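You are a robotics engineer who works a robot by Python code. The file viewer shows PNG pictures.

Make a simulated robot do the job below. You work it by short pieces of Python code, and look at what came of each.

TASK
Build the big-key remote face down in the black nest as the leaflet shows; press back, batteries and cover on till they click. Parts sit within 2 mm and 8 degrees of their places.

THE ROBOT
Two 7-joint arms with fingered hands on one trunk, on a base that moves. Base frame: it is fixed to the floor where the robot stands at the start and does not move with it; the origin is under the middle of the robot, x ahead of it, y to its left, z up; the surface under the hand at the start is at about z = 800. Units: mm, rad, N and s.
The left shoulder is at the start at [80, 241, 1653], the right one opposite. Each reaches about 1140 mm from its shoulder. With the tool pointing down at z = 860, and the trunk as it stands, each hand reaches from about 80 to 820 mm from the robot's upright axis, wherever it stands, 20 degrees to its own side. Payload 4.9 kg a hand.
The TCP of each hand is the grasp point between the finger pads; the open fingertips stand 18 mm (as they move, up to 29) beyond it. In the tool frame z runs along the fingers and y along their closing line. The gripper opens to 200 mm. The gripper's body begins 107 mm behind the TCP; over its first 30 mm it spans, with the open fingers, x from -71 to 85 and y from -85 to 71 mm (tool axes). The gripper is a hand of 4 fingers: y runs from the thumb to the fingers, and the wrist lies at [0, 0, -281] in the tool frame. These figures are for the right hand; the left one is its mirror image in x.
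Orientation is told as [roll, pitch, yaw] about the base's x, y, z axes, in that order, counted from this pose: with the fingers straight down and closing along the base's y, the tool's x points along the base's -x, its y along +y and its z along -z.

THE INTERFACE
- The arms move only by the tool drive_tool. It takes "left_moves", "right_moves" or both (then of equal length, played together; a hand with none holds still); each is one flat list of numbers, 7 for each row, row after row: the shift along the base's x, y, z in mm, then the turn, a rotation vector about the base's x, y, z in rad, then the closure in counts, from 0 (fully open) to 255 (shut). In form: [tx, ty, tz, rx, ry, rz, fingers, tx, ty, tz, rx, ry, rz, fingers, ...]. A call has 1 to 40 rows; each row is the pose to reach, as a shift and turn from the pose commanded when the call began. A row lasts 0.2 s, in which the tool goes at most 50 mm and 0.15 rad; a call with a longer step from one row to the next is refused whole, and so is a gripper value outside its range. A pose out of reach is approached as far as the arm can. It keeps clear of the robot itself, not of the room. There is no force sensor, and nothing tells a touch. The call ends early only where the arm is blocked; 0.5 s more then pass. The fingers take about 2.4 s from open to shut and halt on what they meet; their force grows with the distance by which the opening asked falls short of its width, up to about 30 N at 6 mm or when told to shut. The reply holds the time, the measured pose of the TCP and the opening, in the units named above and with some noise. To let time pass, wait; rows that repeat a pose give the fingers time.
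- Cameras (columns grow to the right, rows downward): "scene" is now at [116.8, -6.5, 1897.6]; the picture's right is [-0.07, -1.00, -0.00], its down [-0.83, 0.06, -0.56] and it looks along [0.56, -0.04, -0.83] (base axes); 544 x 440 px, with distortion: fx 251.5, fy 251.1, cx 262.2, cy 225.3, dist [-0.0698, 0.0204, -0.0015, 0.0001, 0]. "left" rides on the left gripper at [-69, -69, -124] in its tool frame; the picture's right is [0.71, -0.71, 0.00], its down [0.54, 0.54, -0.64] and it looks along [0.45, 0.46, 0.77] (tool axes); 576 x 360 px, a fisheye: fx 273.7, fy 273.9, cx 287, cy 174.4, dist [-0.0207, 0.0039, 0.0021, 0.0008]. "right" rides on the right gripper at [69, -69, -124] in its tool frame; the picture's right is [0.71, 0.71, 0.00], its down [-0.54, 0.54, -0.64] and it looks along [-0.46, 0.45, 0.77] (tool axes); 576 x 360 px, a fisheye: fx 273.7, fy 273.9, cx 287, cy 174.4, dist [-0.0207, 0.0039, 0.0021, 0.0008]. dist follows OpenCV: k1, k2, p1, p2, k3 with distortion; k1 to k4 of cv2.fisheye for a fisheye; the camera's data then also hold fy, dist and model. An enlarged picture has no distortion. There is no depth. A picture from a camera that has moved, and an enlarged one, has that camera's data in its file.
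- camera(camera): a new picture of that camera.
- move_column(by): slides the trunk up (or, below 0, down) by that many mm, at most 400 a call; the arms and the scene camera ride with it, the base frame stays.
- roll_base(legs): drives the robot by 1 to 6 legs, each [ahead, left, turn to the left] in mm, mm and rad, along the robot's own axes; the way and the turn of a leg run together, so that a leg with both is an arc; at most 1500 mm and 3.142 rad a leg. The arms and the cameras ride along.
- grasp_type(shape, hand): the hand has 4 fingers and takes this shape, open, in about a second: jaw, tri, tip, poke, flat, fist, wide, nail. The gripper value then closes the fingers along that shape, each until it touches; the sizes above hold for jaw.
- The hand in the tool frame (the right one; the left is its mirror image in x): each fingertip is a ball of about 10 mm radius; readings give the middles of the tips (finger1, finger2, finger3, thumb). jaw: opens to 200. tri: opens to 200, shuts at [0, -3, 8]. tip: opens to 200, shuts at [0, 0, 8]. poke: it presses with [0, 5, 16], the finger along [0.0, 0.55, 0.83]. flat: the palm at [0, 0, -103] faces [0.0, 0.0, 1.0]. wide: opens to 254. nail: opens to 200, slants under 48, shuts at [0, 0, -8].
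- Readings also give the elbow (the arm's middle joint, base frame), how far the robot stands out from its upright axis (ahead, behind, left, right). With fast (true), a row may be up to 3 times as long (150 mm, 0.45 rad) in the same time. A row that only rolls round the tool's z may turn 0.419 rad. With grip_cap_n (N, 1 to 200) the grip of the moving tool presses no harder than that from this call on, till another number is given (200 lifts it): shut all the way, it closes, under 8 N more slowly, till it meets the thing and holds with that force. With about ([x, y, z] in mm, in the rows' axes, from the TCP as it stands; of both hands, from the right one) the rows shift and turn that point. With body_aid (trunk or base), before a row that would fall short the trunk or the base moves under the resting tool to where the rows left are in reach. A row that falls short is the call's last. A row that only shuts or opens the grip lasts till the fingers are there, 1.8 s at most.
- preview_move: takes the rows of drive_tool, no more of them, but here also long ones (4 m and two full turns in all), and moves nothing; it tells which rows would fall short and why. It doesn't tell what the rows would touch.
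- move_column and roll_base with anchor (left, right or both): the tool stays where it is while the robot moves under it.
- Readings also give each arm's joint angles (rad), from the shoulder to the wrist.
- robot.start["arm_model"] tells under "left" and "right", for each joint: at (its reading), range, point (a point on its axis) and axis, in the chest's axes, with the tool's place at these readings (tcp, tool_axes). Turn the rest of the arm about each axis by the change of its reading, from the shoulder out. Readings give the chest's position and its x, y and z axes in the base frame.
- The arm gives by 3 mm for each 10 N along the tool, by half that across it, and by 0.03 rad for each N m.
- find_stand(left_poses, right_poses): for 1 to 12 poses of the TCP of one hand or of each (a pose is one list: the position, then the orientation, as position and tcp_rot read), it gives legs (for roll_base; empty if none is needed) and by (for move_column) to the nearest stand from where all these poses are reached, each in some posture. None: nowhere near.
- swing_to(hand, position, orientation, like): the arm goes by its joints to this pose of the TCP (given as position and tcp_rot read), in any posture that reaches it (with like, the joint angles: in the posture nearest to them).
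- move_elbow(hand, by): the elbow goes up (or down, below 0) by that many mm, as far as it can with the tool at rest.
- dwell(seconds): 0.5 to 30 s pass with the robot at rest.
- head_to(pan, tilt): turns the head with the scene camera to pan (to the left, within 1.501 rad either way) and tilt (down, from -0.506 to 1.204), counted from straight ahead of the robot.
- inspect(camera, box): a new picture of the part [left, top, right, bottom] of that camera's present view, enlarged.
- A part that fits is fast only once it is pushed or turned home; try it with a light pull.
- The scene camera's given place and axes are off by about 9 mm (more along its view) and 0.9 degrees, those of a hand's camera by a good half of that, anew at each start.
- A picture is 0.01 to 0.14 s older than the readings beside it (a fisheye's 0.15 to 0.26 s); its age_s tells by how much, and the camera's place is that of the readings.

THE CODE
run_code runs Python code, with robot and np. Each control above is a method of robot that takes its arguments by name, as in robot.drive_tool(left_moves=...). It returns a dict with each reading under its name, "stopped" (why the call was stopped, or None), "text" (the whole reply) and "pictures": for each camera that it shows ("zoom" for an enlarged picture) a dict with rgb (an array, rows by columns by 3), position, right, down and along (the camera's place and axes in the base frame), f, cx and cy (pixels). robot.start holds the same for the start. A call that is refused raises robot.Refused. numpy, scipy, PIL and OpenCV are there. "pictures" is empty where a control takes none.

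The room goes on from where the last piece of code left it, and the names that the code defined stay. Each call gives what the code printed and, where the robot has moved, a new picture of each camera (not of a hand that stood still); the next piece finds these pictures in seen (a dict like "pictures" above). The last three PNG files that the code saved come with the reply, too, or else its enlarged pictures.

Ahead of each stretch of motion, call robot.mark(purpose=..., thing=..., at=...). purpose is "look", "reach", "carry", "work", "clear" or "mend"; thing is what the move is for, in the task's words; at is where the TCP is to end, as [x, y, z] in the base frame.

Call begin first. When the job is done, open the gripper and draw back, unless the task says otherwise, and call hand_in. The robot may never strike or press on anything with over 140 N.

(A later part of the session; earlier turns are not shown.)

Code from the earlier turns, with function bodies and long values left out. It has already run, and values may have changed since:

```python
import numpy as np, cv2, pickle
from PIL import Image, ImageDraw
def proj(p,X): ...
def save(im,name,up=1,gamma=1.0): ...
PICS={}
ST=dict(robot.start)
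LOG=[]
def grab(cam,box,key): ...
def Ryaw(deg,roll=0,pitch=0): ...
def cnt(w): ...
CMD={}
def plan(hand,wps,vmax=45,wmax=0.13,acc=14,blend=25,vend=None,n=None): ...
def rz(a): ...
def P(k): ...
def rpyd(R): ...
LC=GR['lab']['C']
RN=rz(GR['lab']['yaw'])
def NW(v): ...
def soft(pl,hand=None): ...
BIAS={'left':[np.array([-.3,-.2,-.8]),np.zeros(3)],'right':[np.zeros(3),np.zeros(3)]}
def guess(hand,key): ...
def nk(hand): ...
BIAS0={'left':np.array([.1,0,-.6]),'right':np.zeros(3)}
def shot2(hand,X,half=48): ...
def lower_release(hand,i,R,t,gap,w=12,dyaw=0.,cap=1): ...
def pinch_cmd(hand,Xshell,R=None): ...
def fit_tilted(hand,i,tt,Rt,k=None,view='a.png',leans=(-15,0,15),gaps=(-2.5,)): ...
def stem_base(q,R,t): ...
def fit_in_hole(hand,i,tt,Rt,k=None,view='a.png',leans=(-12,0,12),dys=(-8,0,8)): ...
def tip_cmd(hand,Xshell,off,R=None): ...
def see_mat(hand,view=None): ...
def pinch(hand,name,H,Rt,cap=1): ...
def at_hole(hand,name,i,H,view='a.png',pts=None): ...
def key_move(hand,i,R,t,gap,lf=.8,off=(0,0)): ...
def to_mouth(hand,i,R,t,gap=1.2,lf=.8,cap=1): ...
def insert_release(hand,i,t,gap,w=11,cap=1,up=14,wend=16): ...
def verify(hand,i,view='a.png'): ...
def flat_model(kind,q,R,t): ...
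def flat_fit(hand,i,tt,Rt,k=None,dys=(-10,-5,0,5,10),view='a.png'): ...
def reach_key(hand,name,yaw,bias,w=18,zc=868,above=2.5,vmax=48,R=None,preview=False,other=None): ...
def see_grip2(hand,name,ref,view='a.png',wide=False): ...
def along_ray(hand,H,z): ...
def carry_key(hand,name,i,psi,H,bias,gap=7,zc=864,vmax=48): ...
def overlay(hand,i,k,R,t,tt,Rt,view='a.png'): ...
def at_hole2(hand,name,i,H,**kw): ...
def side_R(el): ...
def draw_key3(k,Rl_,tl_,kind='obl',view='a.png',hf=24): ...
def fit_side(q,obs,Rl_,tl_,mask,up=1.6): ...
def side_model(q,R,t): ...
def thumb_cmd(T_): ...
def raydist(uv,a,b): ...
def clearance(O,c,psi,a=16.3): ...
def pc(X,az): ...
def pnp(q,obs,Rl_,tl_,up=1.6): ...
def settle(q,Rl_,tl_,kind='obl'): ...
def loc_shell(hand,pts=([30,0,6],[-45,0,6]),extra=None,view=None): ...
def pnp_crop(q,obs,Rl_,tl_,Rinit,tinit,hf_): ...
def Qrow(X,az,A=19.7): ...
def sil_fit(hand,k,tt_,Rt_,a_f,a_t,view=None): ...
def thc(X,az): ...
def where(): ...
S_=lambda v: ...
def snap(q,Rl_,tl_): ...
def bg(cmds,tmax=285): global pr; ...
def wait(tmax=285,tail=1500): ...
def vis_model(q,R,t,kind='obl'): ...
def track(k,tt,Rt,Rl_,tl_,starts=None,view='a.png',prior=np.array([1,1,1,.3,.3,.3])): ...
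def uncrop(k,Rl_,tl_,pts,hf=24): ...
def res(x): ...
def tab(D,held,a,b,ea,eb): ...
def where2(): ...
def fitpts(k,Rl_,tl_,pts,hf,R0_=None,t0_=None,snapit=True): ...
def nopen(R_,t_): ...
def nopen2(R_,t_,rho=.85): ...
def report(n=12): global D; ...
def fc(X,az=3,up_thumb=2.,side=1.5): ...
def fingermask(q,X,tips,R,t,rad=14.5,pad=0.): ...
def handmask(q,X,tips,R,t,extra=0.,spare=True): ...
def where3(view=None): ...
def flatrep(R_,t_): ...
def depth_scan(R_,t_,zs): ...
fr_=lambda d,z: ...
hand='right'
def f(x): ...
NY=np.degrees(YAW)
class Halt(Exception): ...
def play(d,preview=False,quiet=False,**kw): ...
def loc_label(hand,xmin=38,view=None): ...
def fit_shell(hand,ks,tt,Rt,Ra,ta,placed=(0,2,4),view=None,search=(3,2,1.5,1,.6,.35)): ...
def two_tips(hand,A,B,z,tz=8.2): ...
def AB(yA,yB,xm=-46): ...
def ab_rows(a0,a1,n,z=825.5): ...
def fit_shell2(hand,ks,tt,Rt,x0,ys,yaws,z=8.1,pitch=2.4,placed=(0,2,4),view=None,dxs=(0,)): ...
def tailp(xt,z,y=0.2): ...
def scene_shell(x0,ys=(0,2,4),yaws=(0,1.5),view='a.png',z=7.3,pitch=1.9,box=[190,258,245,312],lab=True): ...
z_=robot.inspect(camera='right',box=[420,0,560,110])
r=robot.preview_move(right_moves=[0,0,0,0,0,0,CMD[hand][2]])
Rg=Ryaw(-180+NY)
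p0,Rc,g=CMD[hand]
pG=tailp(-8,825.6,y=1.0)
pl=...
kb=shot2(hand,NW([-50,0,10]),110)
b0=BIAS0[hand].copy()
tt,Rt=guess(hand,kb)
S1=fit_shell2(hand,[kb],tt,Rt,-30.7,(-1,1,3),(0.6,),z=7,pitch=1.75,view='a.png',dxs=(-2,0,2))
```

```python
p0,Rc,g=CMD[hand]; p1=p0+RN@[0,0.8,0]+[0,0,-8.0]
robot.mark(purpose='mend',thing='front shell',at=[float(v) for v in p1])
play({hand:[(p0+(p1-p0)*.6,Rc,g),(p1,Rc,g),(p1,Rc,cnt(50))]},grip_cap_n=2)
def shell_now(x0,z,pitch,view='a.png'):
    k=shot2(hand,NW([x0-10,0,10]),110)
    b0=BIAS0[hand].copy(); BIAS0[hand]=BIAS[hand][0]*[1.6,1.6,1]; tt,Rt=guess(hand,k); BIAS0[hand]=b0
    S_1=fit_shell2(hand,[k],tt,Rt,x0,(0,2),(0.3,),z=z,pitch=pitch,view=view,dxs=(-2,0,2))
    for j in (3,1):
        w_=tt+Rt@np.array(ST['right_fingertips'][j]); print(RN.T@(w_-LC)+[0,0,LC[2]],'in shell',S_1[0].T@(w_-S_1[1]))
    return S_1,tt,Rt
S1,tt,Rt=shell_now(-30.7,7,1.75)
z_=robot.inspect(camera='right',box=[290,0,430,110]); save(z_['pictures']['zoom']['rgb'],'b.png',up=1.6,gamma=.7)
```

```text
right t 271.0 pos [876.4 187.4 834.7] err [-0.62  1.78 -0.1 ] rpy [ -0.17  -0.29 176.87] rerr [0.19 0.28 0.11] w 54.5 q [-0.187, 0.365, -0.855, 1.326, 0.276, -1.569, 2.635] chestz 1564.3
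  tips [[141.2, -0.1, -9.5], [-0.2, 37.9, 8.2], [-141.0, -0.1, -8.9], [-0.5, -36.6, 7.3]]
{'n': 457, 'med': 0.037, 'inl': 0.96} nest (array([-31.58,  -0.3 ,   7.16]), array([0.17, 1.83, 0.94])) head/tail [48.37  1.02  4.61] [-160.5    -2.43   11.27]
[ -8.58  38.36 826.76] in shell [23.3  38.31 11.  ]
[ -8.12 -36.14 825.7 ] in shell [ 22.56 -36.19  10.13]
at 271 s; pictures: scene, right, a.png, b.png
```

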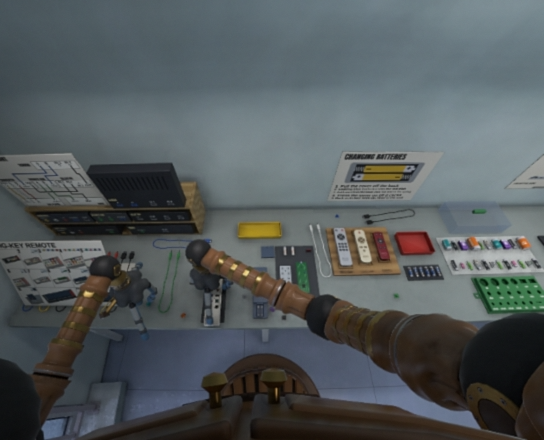

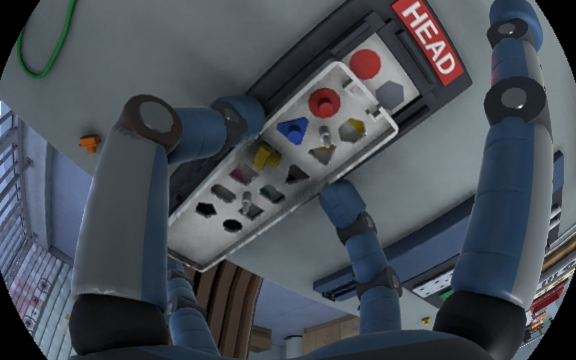

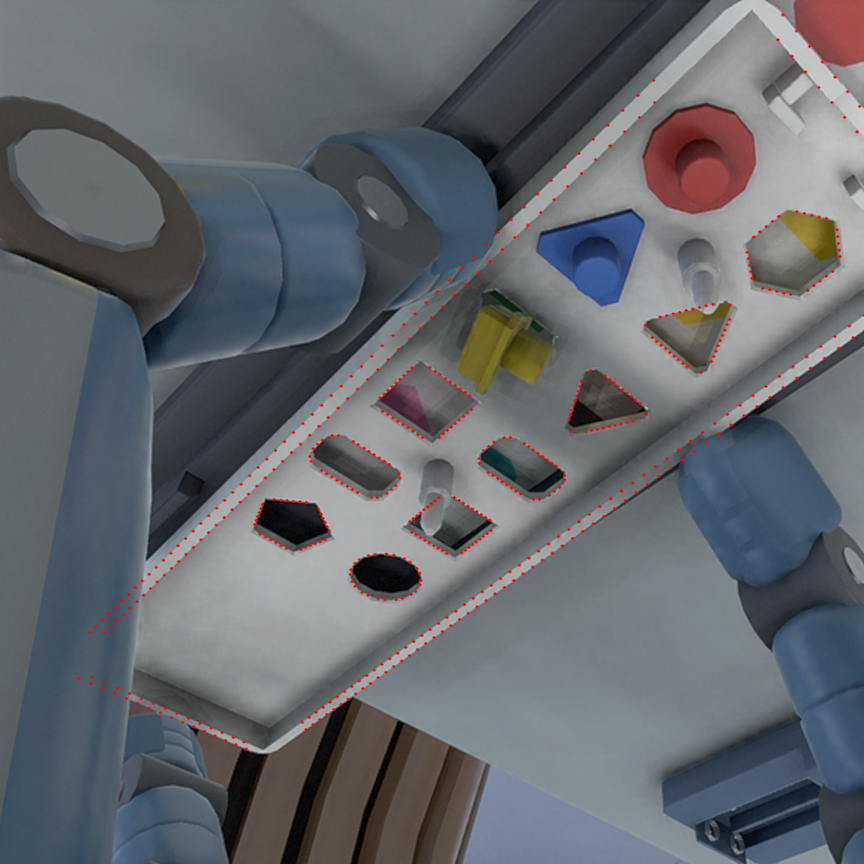

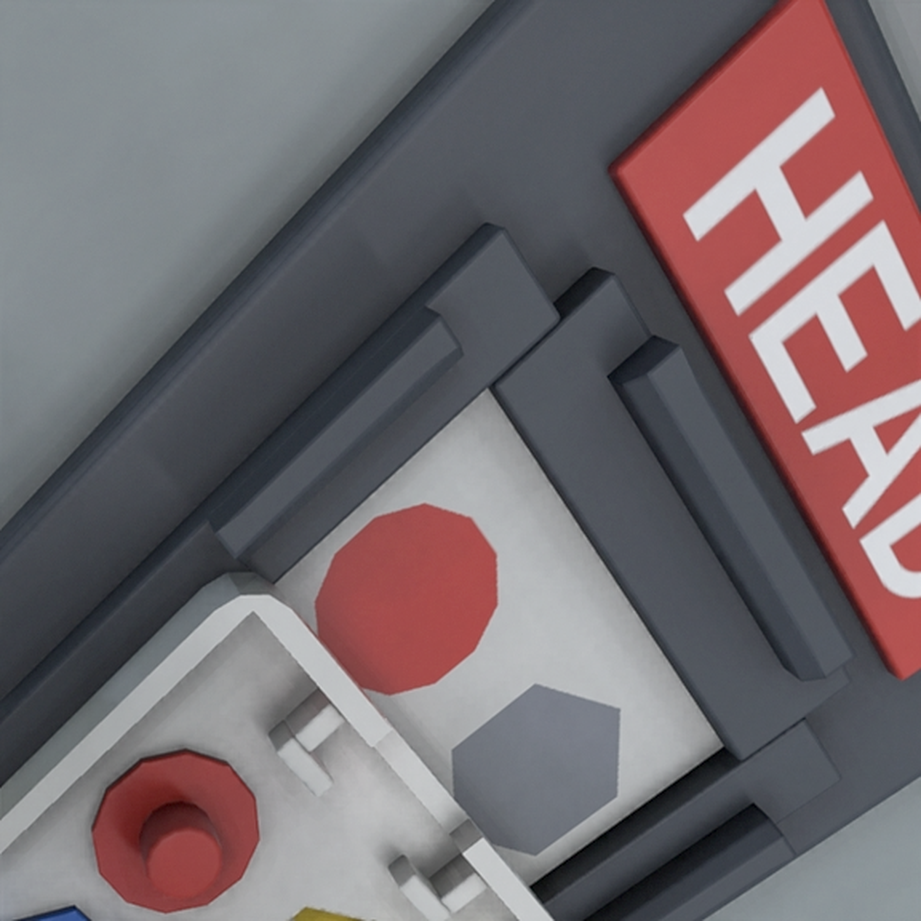

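```python
tt,Rt=loc_label(hand,xmin=55); kb=shot2(hand,NW([-40,0,10]),110)
S1=fit_shell2(hand,[kb],tt,Rt,-31,(-1,1),(0.8,),z=7.1,pitch=1.8)
for j in (3,1):
    w_=tt+Rt@np.array(ST['right_fingertips'][j]); print(RN.T@(w_-LC)+[0,0,LC[2]],'in shell',S1[0].T@(w_-S1[1]))
S2=scene_shell(-31,ys=(-2,0),yaws=(0.9,),z=7.1,pitch=1.8,lab=False)
```

```text
label seen off by [-0.95 -0.27 -0.18] [-0.01  0.    0.31] {'n': 60, 'med': 0.014, 'inl': 1.0}
bias [ 0.59  5.24 -0.64] [ 0.15  0.24 -0.19]
{'n': 458, 'med': 0.034, 'inl': 0.95} nest (array([-30.66,   0.18,   7.34]), array([0.19, 1.83, 0.63])) head/tail [49.3   1.06  4.79] [-159.59   -1.23   11.45]
[ -7.43  38.71 826.95] in shell [23.31 38.31 11.  ]
[ -7.39 -35.78 825.87] in shell [ 22.57 -36.19  10.13]
{'n': 69, 'med': 0.082, 'inl': 0.67} (array([-30.29,  -0.22,   7.1 ]), array([0.  , 1.8 , 0.43])) head [50.17  0.39  4.57] tail [-159.72   -1.19   11.17]
at 271 s; pictures: a.png
```

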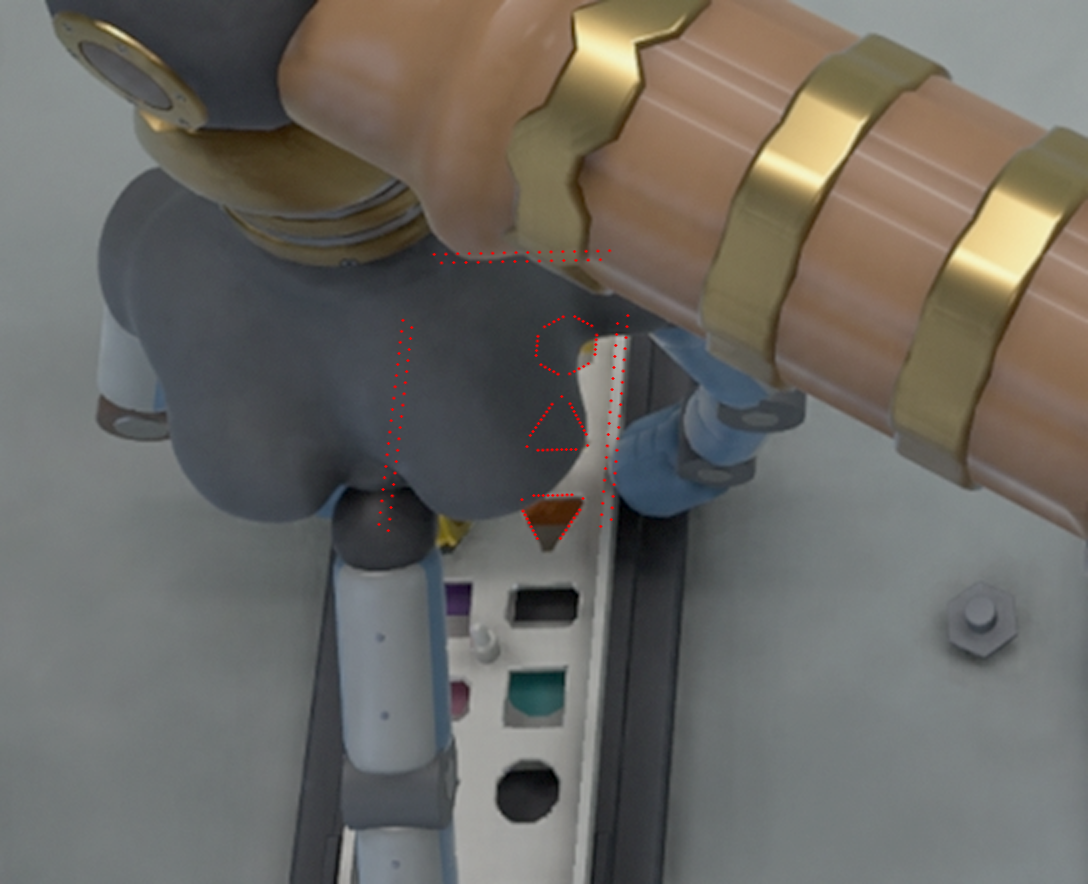

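```python
p0,Rc,g=CMD[hand]
robot.mark(purpose='mend',thing='front shell',at=[float(v) for v in p0+RN@[30,0,-1]])
play({hand:[(p0+RN@[dx,-.3,-min(1,dx/4)],Rc,g) for dx in (1.5,4,7,10,12.5,13.7,14)]},grip_cap_n=2)
S1,tt,Rt=shell_now(-17,6.9,1.65)
```

```text
right t 272.6 pos [888.7 184.7 832.6] err [-2.28  0.17 -1.2 ] rpy [ -0.06  -0.29 176.87] rerr [0.07 0.28 0.11] w 53.7 q [-0.192, 0.386, -0.845, 1.295, 0.288, -1.559, 2.621] chestz 1564.4
  tips [[137.0, -0.1, -5.1], [-1.0, 37.8, 9.0], [-136.7, 0.6, -5.8], [0.7, -36.2, 7.3]]
{'n': 94, 'med': 0.147, 'inl': 0.51} nest (array([-19.  ,  -1.7 ,   2.94]), array([-2.63,  5.36, -1.13])) head/tail [60.64 -3.27 -4.54] [-147.41    0.82   14.99]
[  6.57  37.36 825.57] in shell [23.44 38.8  17.45]
[  5.04 -36.64 823.86] in shell [ 23.52 -35.07  12.34]
at 273 s; pictures: scene, right, a.png
```

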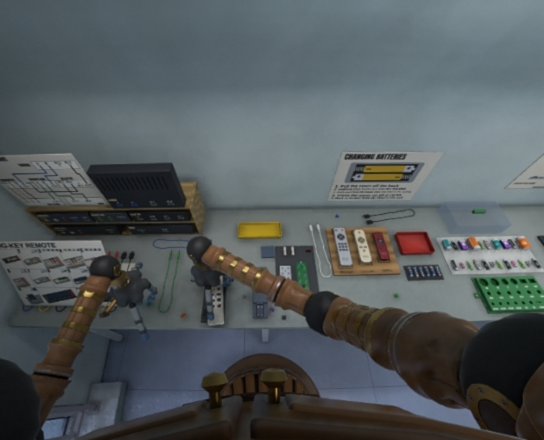

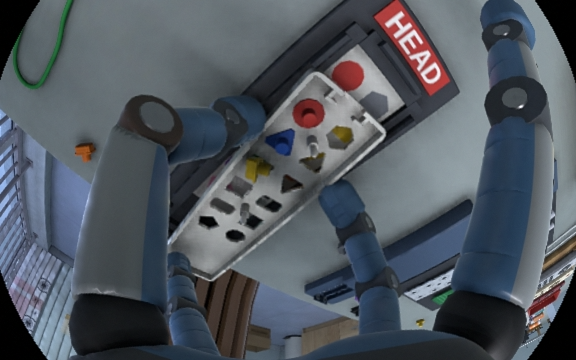

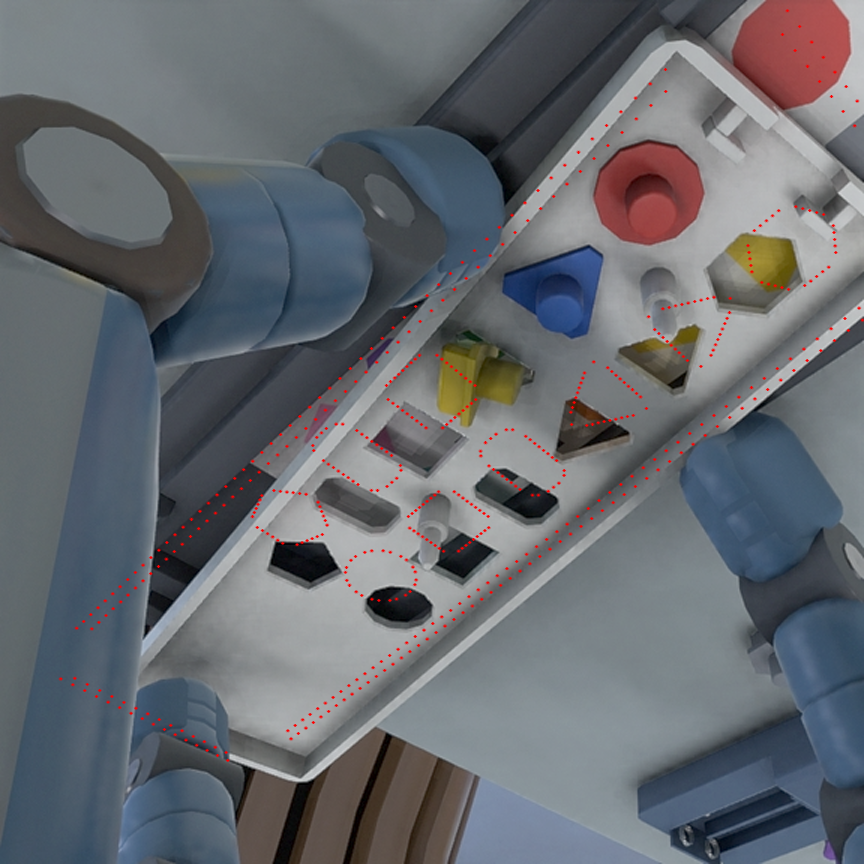

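```python
tt,Rt=loc_label(hand,xmin=55); kb=shot2(hand,NW([-30,-5,10]),110)
S1=fit_shell2(hand,[kb],tt,Rt,-30,(-8,-5,-2),(3,5,7),z=8,pitch=2.2,view='a.png',dxs=(-2,1))
for j in (3,1):
    w_=tt+Rt@np.array(ST['right_fingertips'][j]); print(RN.T@(w_-LC)+[0,0,LC[2]],'in shell',S1[0].T@(w_-S1[1]))
for c_ in ([80.5,29,0],[80.5,-29,0],[-129.5,29,0],[-129.5,-29,0]): print(c_,RN.T@(S1[1]+S1[0]@np.array(c_,float)-LC))
kz=nk(hand); grab(hand,[290,30,430,170],kz); qz=P(kz); im=np.array(Image.fromarray(PICS[kz]['rgb']).resize((1152,1152),Image.LANCZOS)); im=(255*(im/255.)**.6).astype(np.uint8)
for y_ in (-35,-33,-31,-29,29,31,33,35):
    uv_=proj(qz,np.array([NW([x_,y_,4.5]) for x_ in np.arange(40,84,2.)]))*2
    for u_,v_ in uv_: cv2.circle(im,(int(u_),int(v_)),1,(255,255,0) if abs(y_)==29 else (0,255,255),-1)
save(im,'b.png')
```

```text
label seen off by [ 1.37  0.26 -0.62] [-0.01 -0.    0.32] {'n': 60, 'med': 0.014, 'inl': 1.0}
bias [-1.8   4.37 -0.32] [ 0.04  0.28 -0.18]
{'n': 465, 'med': 0.035, 'inl': 0.94} nest (array([-27.95,  -4.62,   7.68]), array([0.13, 2.19, 5.66])) head/tail [51.6   3.27  4.63] [-156.23  -17.34   12.61]
[  5.42  36.99 826.18] in shell [36.94 38.14 10.59]
[  3.48 -37.   824.47] in shell [ 27.77 -35.3    8.69]
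[80.5, 29, 0] [49.24 32.17  4.68]
[80.5, -29, 0] [ 54.95 -25.54   4.55]
[-129.5, 29, 0] [-159.59   11.47   12.69]
[-129.5, -29, 0] [-153.87  -46.25   12.56]
at 273 s; pictures: a.png, b.png
```

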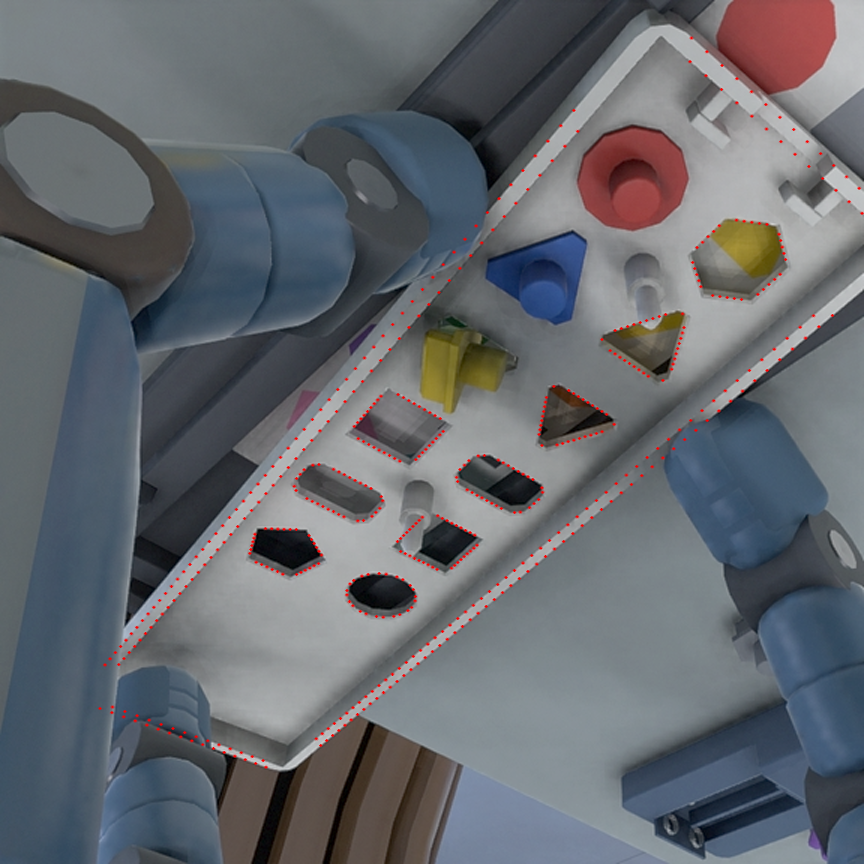

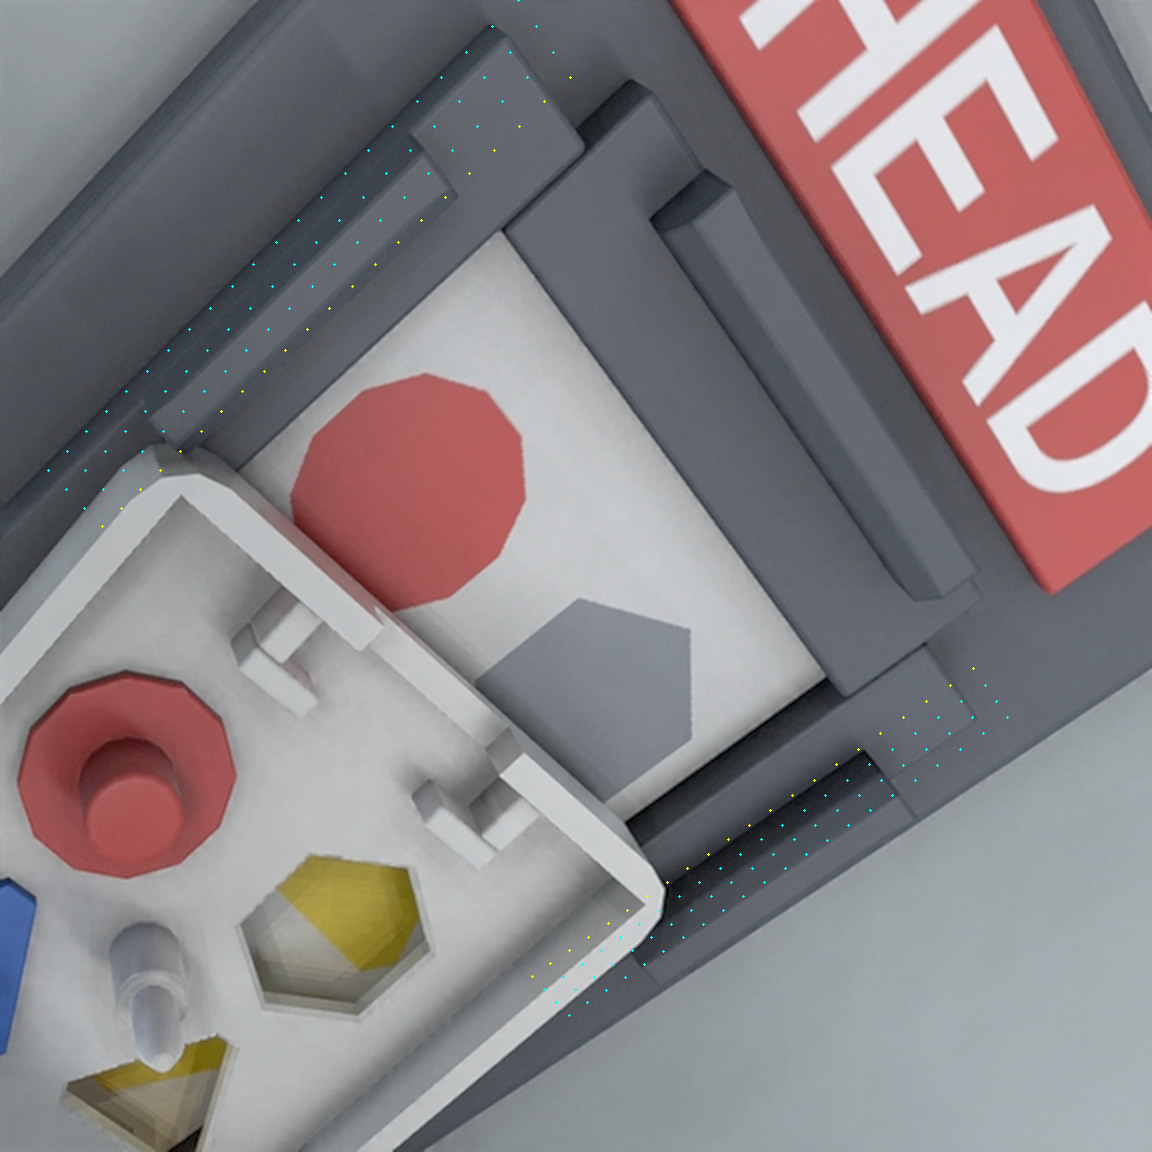

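```python
p0,Rc,g=CMD[hand]
robot.mark(purpose='mend',thing='front shell',at=[float(v) for v in p0+RN@[5,-3,0]])
play({hand:[(p0+RN@np.array(d_,float),Rc,g) for d_ in ([-.5,-1.5,.3],[-.5,-3,.5],[0,-3.8,.5],[1.5,-3.8,.5],[3.5,-3.3,.5],[5,-2.6,.5],[5.3,-2.5,.5])]},grip_cap_n=2)
def shell_lab(x0,ys,yaws,z,pitch,dxs=(-2,1),view='a.png'):
    tt,Rt=loc_label(hand,xmin=55); k=shot2(hand,NW([x0,-3,10]),110)
    S_1=fit_shell2(hand,[k],tt,Rt,x0,ys,yaws,z=z,pitch=pitch,view=view,dxs=dxs)
    for j in (3,1,2):
        w_=tt+Rt@np.array(ST['right_fingertips'][j]); print(RN.T@(w_-LC)+[0,0,LC[2]],'in shell',S_1[0].T@(w_-S_1[1]))
    print([np.round(RN.T@(S_1[1]+S_1[0]@np.array(c_,float)-LC),1) for c_ in ([80.5,29,0],[80.5,-29,0])]); return S_1
S1=shell_lab(-25,(-8,-6,-4),(3,5),7.7,2.2)
```

```text
right t 274.4 pos [894.9 182.4 832.8] err [-1.23  0.67 -1.5 ] rpy [ -0.06  -0.4  176.87] rerr [0.08 0.4  0.11] w 53.8 q [-0.19, 0.391, -0.84, 1.286, 0.291, -1.557, 2.613] chestz 1564.4
  tips [[137.0, -0.1, -5.1], [0.1, 39.6, 8.6], [-136.7, 0.6, -5.8], [0.7, -36.2, 7.3]]
label seen off by [-0.58 -0.17  0.07] [-0.01 -0.01  0.24] {'n': 59, 'med': 0.015, 'inl': 1.0}
bias [-1.14  4.19 -1.04] [ 0.05  0.4  -0.17]
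{'n': 191, 'med': 0.13, 'inl': 0.55} nest (array([-24.61,  -6.26,   7.85]), array([-0.51,  2.08,  6.19])) head/tail [54.87  2.36  4.94] [-152.77  -20.17   12.54]
[ 11.37  34.36 825.97] in shell [39.8  36.41 10.66]
[ 10.53 -41.44 824.64] in shell [ 30.85 -38.84   8.33]
[-126.05   -2.04  840.01] in shell [-101.16   14.96   19.39]
[array([52.2, 31.2,  4.7]), array([ 58.5, -26.4,   5.2])]
at 274 s; pictures: scene, right, a.png
```

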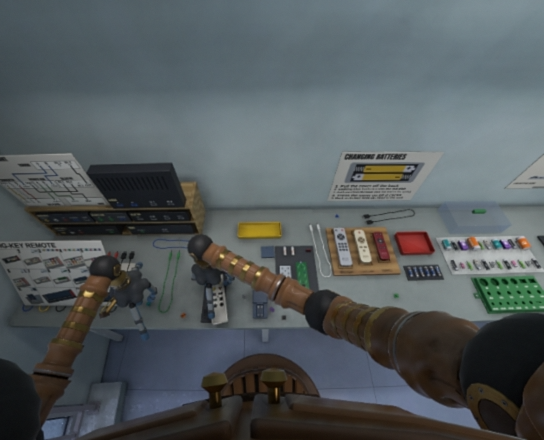

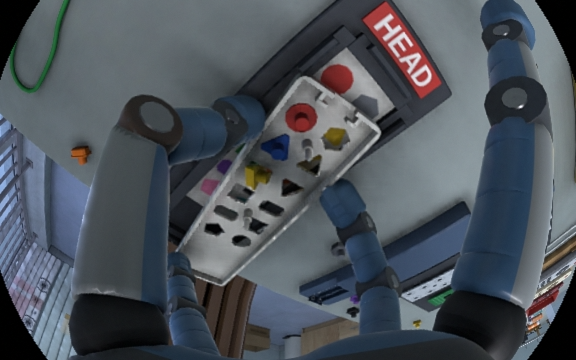

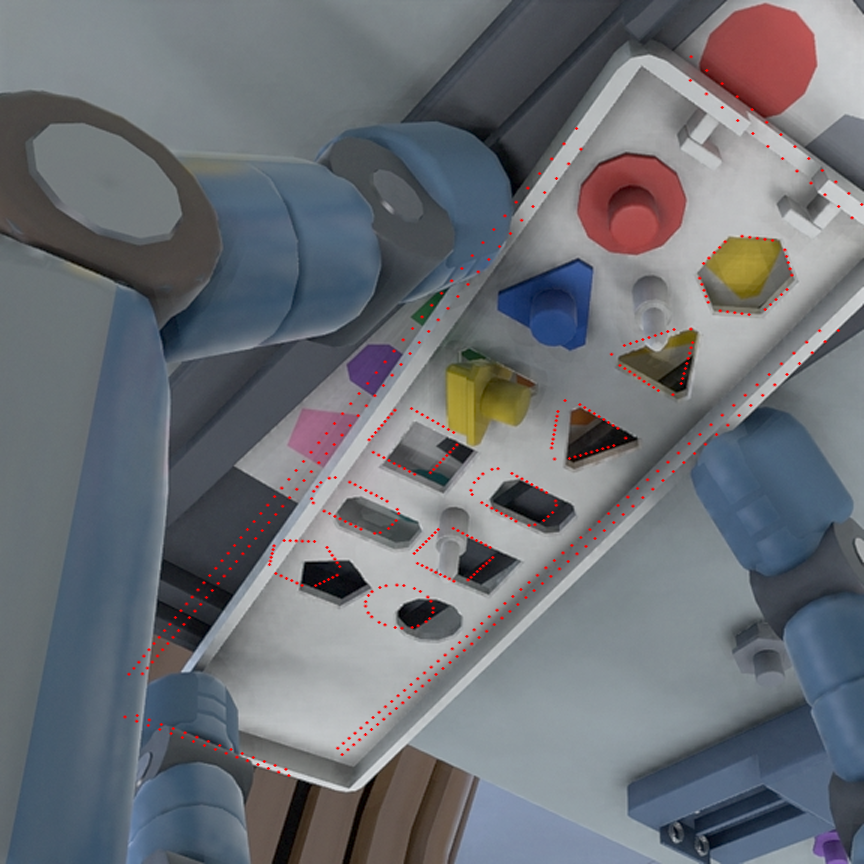

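```python
S1=shell_lab(-25,(-13,-11,-9),(9,11),7.7,2.2,dxs=(-1,1))
for x_ in (-25,-15,-5,5): print(x_,[np.round(RN.T@(S1[1]+S1[0]@np.array([x_,y_,8.5])-LC)+[0,0,LC[2]],1) for y_ in (29,-29)])
```

```text
label seen off by [-0.05 -0.29 -0.25] [-0.01 -0.    0.25] {'n': 59, 'med': 0.018, 'inl': 1.0}
bias [-1.14  4.18 -1.09] [ 0.04  0.39 -0.17]
{'n': 472, 'med': 0.036, 'inl': 0.93} nest (array([-25.01, -10.51,   7.77]), array([ 0.15,  2.22, 10.1 ])) head/tail [53.69  3.52  4.68] [-151.92  -33.12   12.76]
[ 11.37  34.34 825.92] in shell [43.3  37.79 10.5 ]
[ 10.53 -41.46 824.6 ] in shell [ 29.24 -36.69   8.82]
[-126.05   -2.05  839.96] in shell [-98.8   26.1   19.07]
[array([49.1, 32.2,  4.7]), array([ 59.3, -24.9,   4.6])]
-25 [array([-54.4,  13.7, 826.5]), array([-44.2, -43.4, 826.4])]
-15 [array([-44.5,  15.5, 826.2]), array([-34.4, -41.7, 826. ])]
-5 [array([-34.7,  17.2, 825.8]), array([-24.5, -39.9, 825.6])]
5 [array([-24.9,  19. , 825.4]), array([-14.7, -38.1, 825.2])]
at 274 s; pictures: a.png
```

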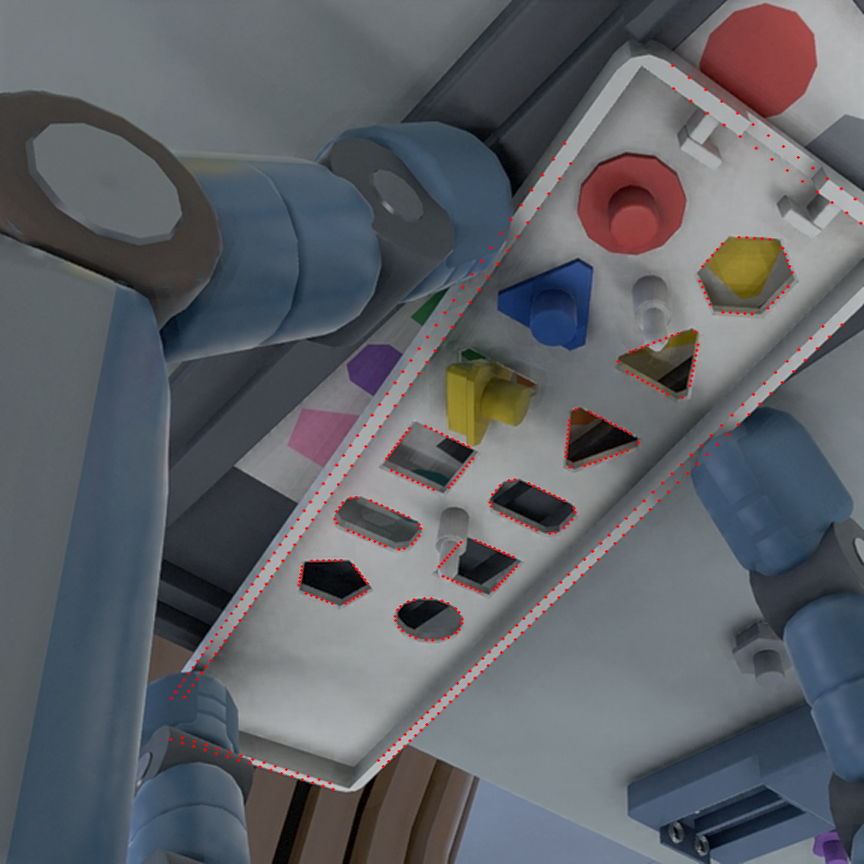

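```python
BIAS[hand]=[np.array([-0.4,4.6,-0.8]),np.zeros(3)]
p0,Rc,g=CMD[hand]; pG=S1[1]+S1[0]@np.array([-7,0.6,0.]); pG[2]=833.6; pG=pG-BIAS[hand][0]; Rg=Ryaw(-180+NY+10.1); print(p0,pG)
robot.mark(purpose='mend',thing='front shell',at=[float(v) for v in pG])
play({hand:[(p0+[0,0,1],Rc,cnt(68)),(p0+[0,0,5],Rc,cnt(68))]},grip_cap_n=200,quiet=True)
pl=soft(plan(hand,[(pG+[0,0,6],Rg,cnt(68))],vmax=12,acc=7),hand)+[(pG+[0,0,2.5],Rg,cnt(68)),(pG+[0,0,.3],Rg,cnt(68)),(pG,Rg,cnt(68))]
play({hand:pl},grip_cap_n=200)
S1=shell_lab(-25,(-11,),(10,),7.7,2.2,dxs=(0,))
```

```text
[896.13 181.73 834.3 ] [852.33 174.45 834.4 ]
right t 277.6 pos [852.  176.7 833.9] err [-0.33  2.25 -0.5 ] rpy [  -0.29   -0.23 -173.49] rerr [ 0.26  0.26 -0.36] w 67.7 q [-0.11, 0.307, -0.922, 1.412, 0.246, -1.597, 2.475] chestz 1562.4
  tips [[143.8, 0.3, -10.3], [-0.6, 43.8, 8.4], [-146.2, 0.0, -13.2], [0.0, -43.3, 7.9]]
label seen off by [-0.81 -0.31 -1.  ] [-0.02 -0.    0.24] {'n': 56, 'med': 0.015, 'inl': 1.0}
bias [0.61 5.16 0.43] [ 0.19  0.24 -0.61]
{'n': 492, 'med': 0.028, 'inl': 0.96} nest (array([-26.4 ,  -8.21,   7.79]), array([0.07, 2.16, 8.28])) head/tail [52.71  3.3   4.78] [-153.97  -26.78   12.66]
[-38.2  32.2 827.1] in shell [-6.23 41.7   9.79]
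[-24.43 -53.8  826.27] in shell [ -4.96 -45.39   9.11]
[-175.16  -34.69  848.58] in shell [-152.11   -4.75   25.84]
[array([49. , 32.1,  4.8]), array([ 57.4, -25.3,   4.7])]
at 278 s; pictures: scene, right, a.png
```

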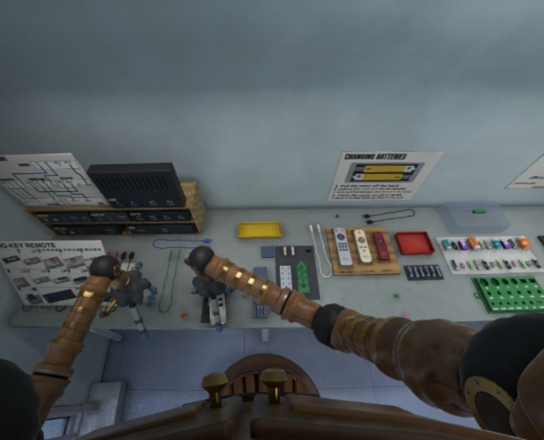

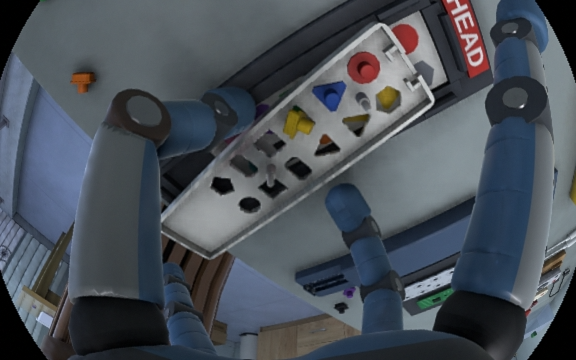

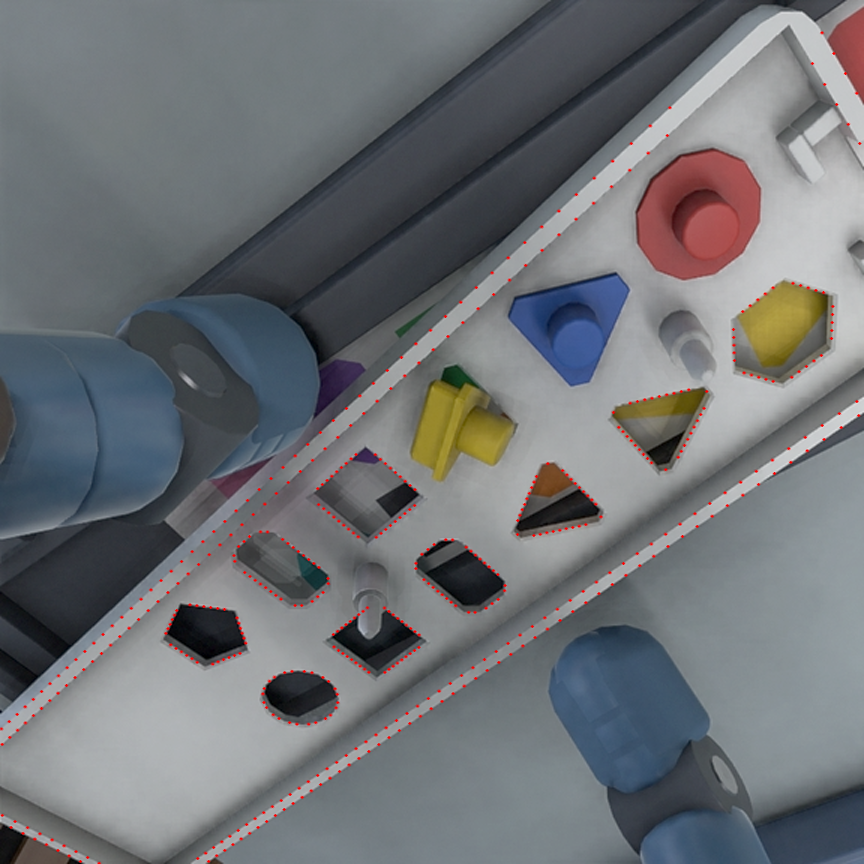

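```python
p0,Rc,g=CMD[hand]; Rg=Ryaw(-180+NY+9.0); p1=p0+S1[0]@[0,2.2,0]+[0,0,-1.5]
play({hand:[(p1,Rg,g),(p1,Rg,cnt(47))]},grip_cap_n=6)
g=CMD[hand][2]
play({hand:[(p1+RN@[-.5,0,dz],Rg,g) for dz in (1.5,3.5,5.5,6.3,6.5)]},grip_cap_n=6)
S1=shell_lab(-27,(-9,-7),(8.5,),12.5,-0.5,dxs=(0,))
```

```text
right t 279.1 pos [852.  177.3 832.4] err [-0.13  0.66 -0.5 ] rpy [  -0.23   -0.17 -174.47] rerr [ 0.21  0.19 -0.23] w 55.0 q [-0.119, 0.311, -0.916, 1.403, 0.25, -1.592, 2.494] chestz 1562.4
  tips [[128.7, 0.5, 1.0], [-0.1, 36.6, 8.6], [-132.8, 0.2, -2.9], [-0.1, -37.6, 8.2]]
right t 280.6 pos [850.8 177.8 839.2] err [-0.83  1.13 -0.2 ] rpy [  -0.06   -0.57 -174.47] rerr [ 0.    0.58 -0.23] w 54.5 q [-0.12, 0.312, -0.913, 1.415, 0.253, -1.609, 2.496] chestz 1562.4
  tips [[118.7, 0.7, 5.0], [0.9, 36.0, 7.8], [-123.1, -0.2, 2.8], [-0.1, -37.6, 8.2]]
label seen off by [-0.62  0.09  0.35] [-0.02 -0.01  0.35] {'n': 50, 'med': 0.019, 'inl': 0.98}
bias [ 0.93  5.29 -0.41] [ 0.05  0.53 -0.54]
{'n': 456, 'med': 0.028, 'inl': 0.95} nest (array([-25.77,  -8.13,  14.27]), array([ 0.17, -1.84,  8.71])) head/tail [53.27  3.98 16.84] [-153.22  -27.65   10.13]
[-37.24  28.98 830.86] in shell [-5.47 38.43  7.41]
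[-25.41 -43.67 831.12] in shell [ -4.78 -35.17   7.87]
[-153.34  -26.12  837.32] in shell [-128.31    1.58   17.94]
[array([49.4, 32.7, 16.9]), array([ 58.2, -24.6,  16.8])]
at 281 s; pictures: scene, right, a.png
```

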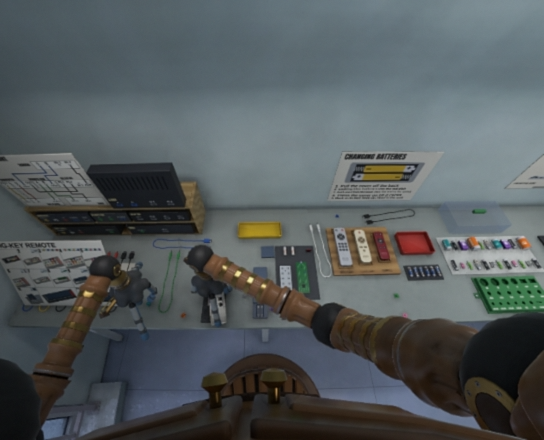

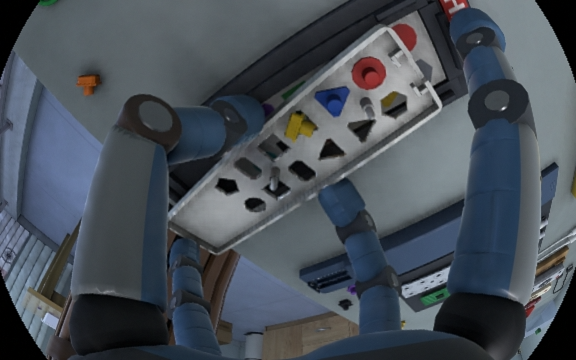

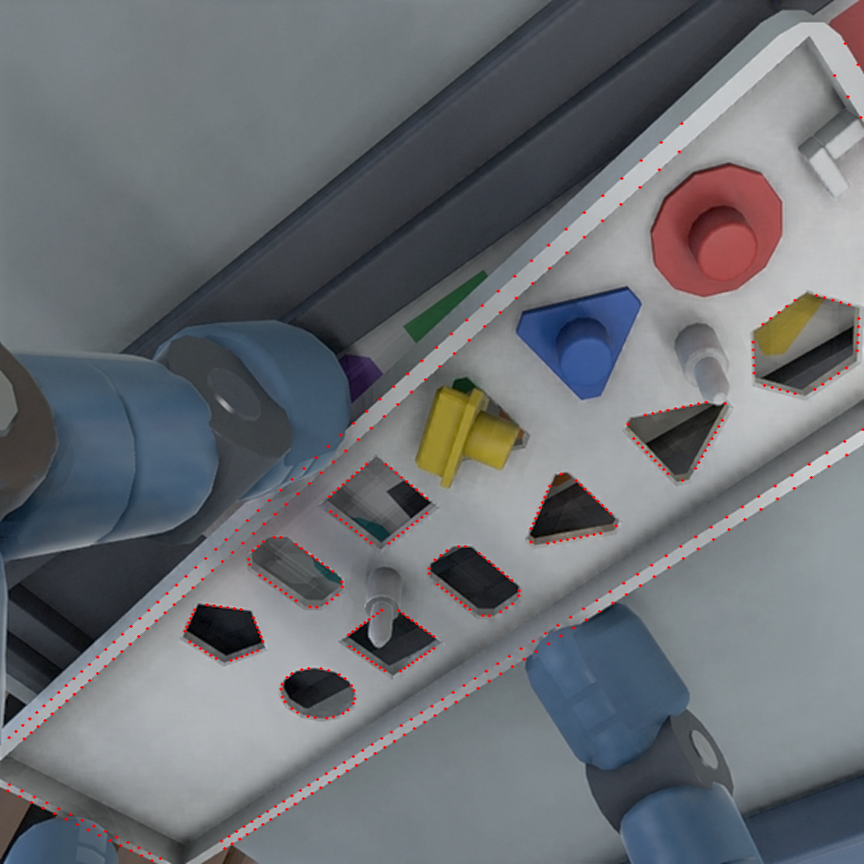

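```python
p0,Rc,g=CMD[hand]; p1=p0+RN@[26.6,9.2,0]+[0,0,5]; R1_=rz(np.radians(-8.7))@Rc
robot.mark(purpose='mend',thing='front shell',at=[float(v) for v in p1-[0,0,11]])
rows=[(p0+[0,0,3],Rc,g)]
for f_,ft in ((.05,.2),(.2,.5),(.45,.8),(.7,.97),(.9,1),(.98,1),(1,1)):
    rows.append((p0+RN@[26.6*f_,9.2*ft,0]+[0,0,5],rz(np.radians(-8.7*ft))@Rc,g))
play({hand:rows},grip_cap_n=6)
k=shot2(hand,NW([-10,0,15]),110); b0=BIAS0[hand].copy(); BIAS0[hand]=np.array([0.9,5.0,-.4])*[1.6,1.6,1]; tt,Rt=guess(hand,k); BIAS0[hand]=b0; print(tt-CMD[hand][0])
S1=fit_shell2(hand,[k],tt,Rt,0.4,(-1,1),(-2,0,2),z=19,pitch=-4.5,view='a.png',dxs=(0,))
for j in (3,1,2,0):
    w_=tt+Rt@np.array(ST['right_fingertips'][j]); print(RN.T@(w_-LC)+[0,0,LC[2]],'in shell',S1[0].T@(w_-S1[1]))
```

```text
right t 282.3 pos [878.5 185.6 842.6] err [-0.21  1.24 -1.8 ] rpy [ -0.11  -0.11 176.93] rerr [ 0.12  0.11 -0.14] w 53.9 q [-0.175, 0.363, -0.86, 1.354, 0.274, -1.593, 2.634] chestz 1562.4
  tips [[116.2, 0.6, 7.2], [-0.6, 35.8, 8.1], [-116.4, 0.1, 7.8], [-0.1, -37.6, 8.2]]
[ 0.88  4.73 -0.96]
{'n': 434, 'med': 0.027, 'inl': 0.93} nest (array([ 0.55, -0.39, 18.85]), array([ 0.23, -3.91, -0.49])) head/tail [80.36 -1.08 24.3 ] [-128.15    0.72   10.07]
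[ -5.18  38.05 835.3 ] in shell [-5.55 38.41  7.44]
[ -5.45 -35.36 835.3 ] in shell [ -5.19 -34.99   7.72]
[-121.36   -0.02  835.91] in shell [-121.09   -0.62   16.1 ]
[111.24   0.21 835.98] in shell [110.97   1.56   0.33]
at 282 s; pictures: scene, right, a.png
```

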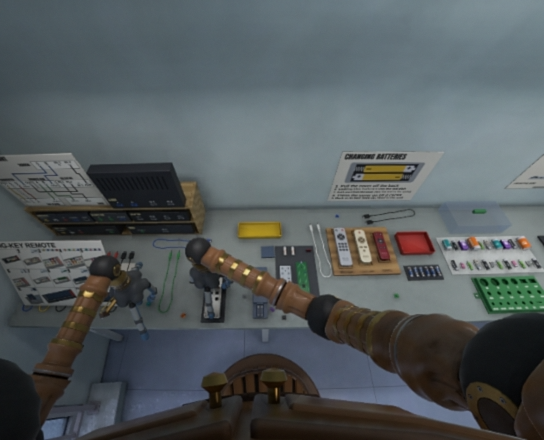

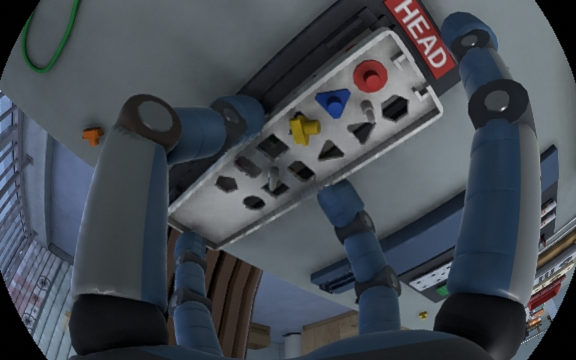

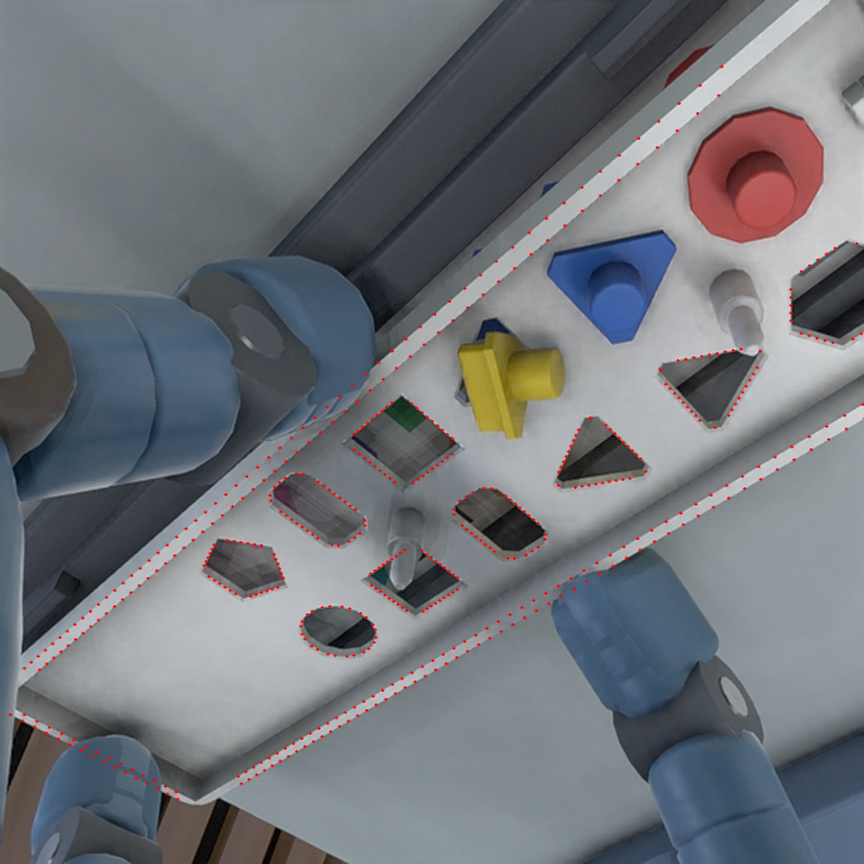

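```python
p0,Rc,g=CMD[hand]; R1_=rz(np.radians(.45))@Rc; lat=RN@[-.2,.6,0]
rows=[(p0+lat+[0,0,-dz],R1_,g) for dz in (1.5,4,6.5,8.5,10,10.8,11)]
play({hand:rows},grip_cap_n=6)
k=shot2(hand,NW([-10,0,8]),110); b0=BIAS0[hand].copy(); BIAS0[hand]=np.array([0.9,5.0,-.4])*[1.6,1.6,1]; tt,Rt=guess(hand,k); BIAS0[hand]=b0; print(tt-CMD[hand][0])
S1=fit_shell2(hand,[k],tt,Rt,0.4,(-1,1),(0,),z=8.5,pitch=-1.7,view='a.png',dxs=(0,))
for j in (3,1,2,0):
    w_=tt+Rt@np.array(ST['right_fingertips'][j]); print(RN.T@(w_-LC)+[0,0,LC[2]],'in shell',S1[0].T@(w_-S1[1]))
```

```text
right t 283.8 pos [878.6 185.6 834.5] err [0.05 0.63 1.1 ] rpy [  0.06  -0.97 177.45] rerr [-0.01  0.98 -0.07] w 54.7 q [-0.183, 0.374, -0.853, 1.316, 0.293, -1.574, 2.618] chestz 1562.5
  tips [[116.2, 0.6, 7.2], [-0.6, 35.8, 8.1], [-116.4, 0.1, 7.8], [-0.1, -37.6, 8.2]]
[1.5  4.49 0.12]
{'n': 448, 'med': 0.029, 'inl': 0.93} nest (array([0.29, 0.1 , 8.79]), array([ 0.04, -2.37,  0.04])) head/tail [80.22  0.15 12.1 ] [-128.6     0.01    3.45]
[ -5.24  38.43 825.33] in shell [-5.2  38.34  7.5 ]
[ -4.82 -34.97 825.42] in shell [ -4.82 -35.06   7.62]
[-121.03   -0.72  827.81] in shell [-120.81   -0.73   14.8 ]
[111.53   1.69 824.23] in shell [111.4    1.52   1.59]
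at 284 s; pictures: scene, right, a.png
```

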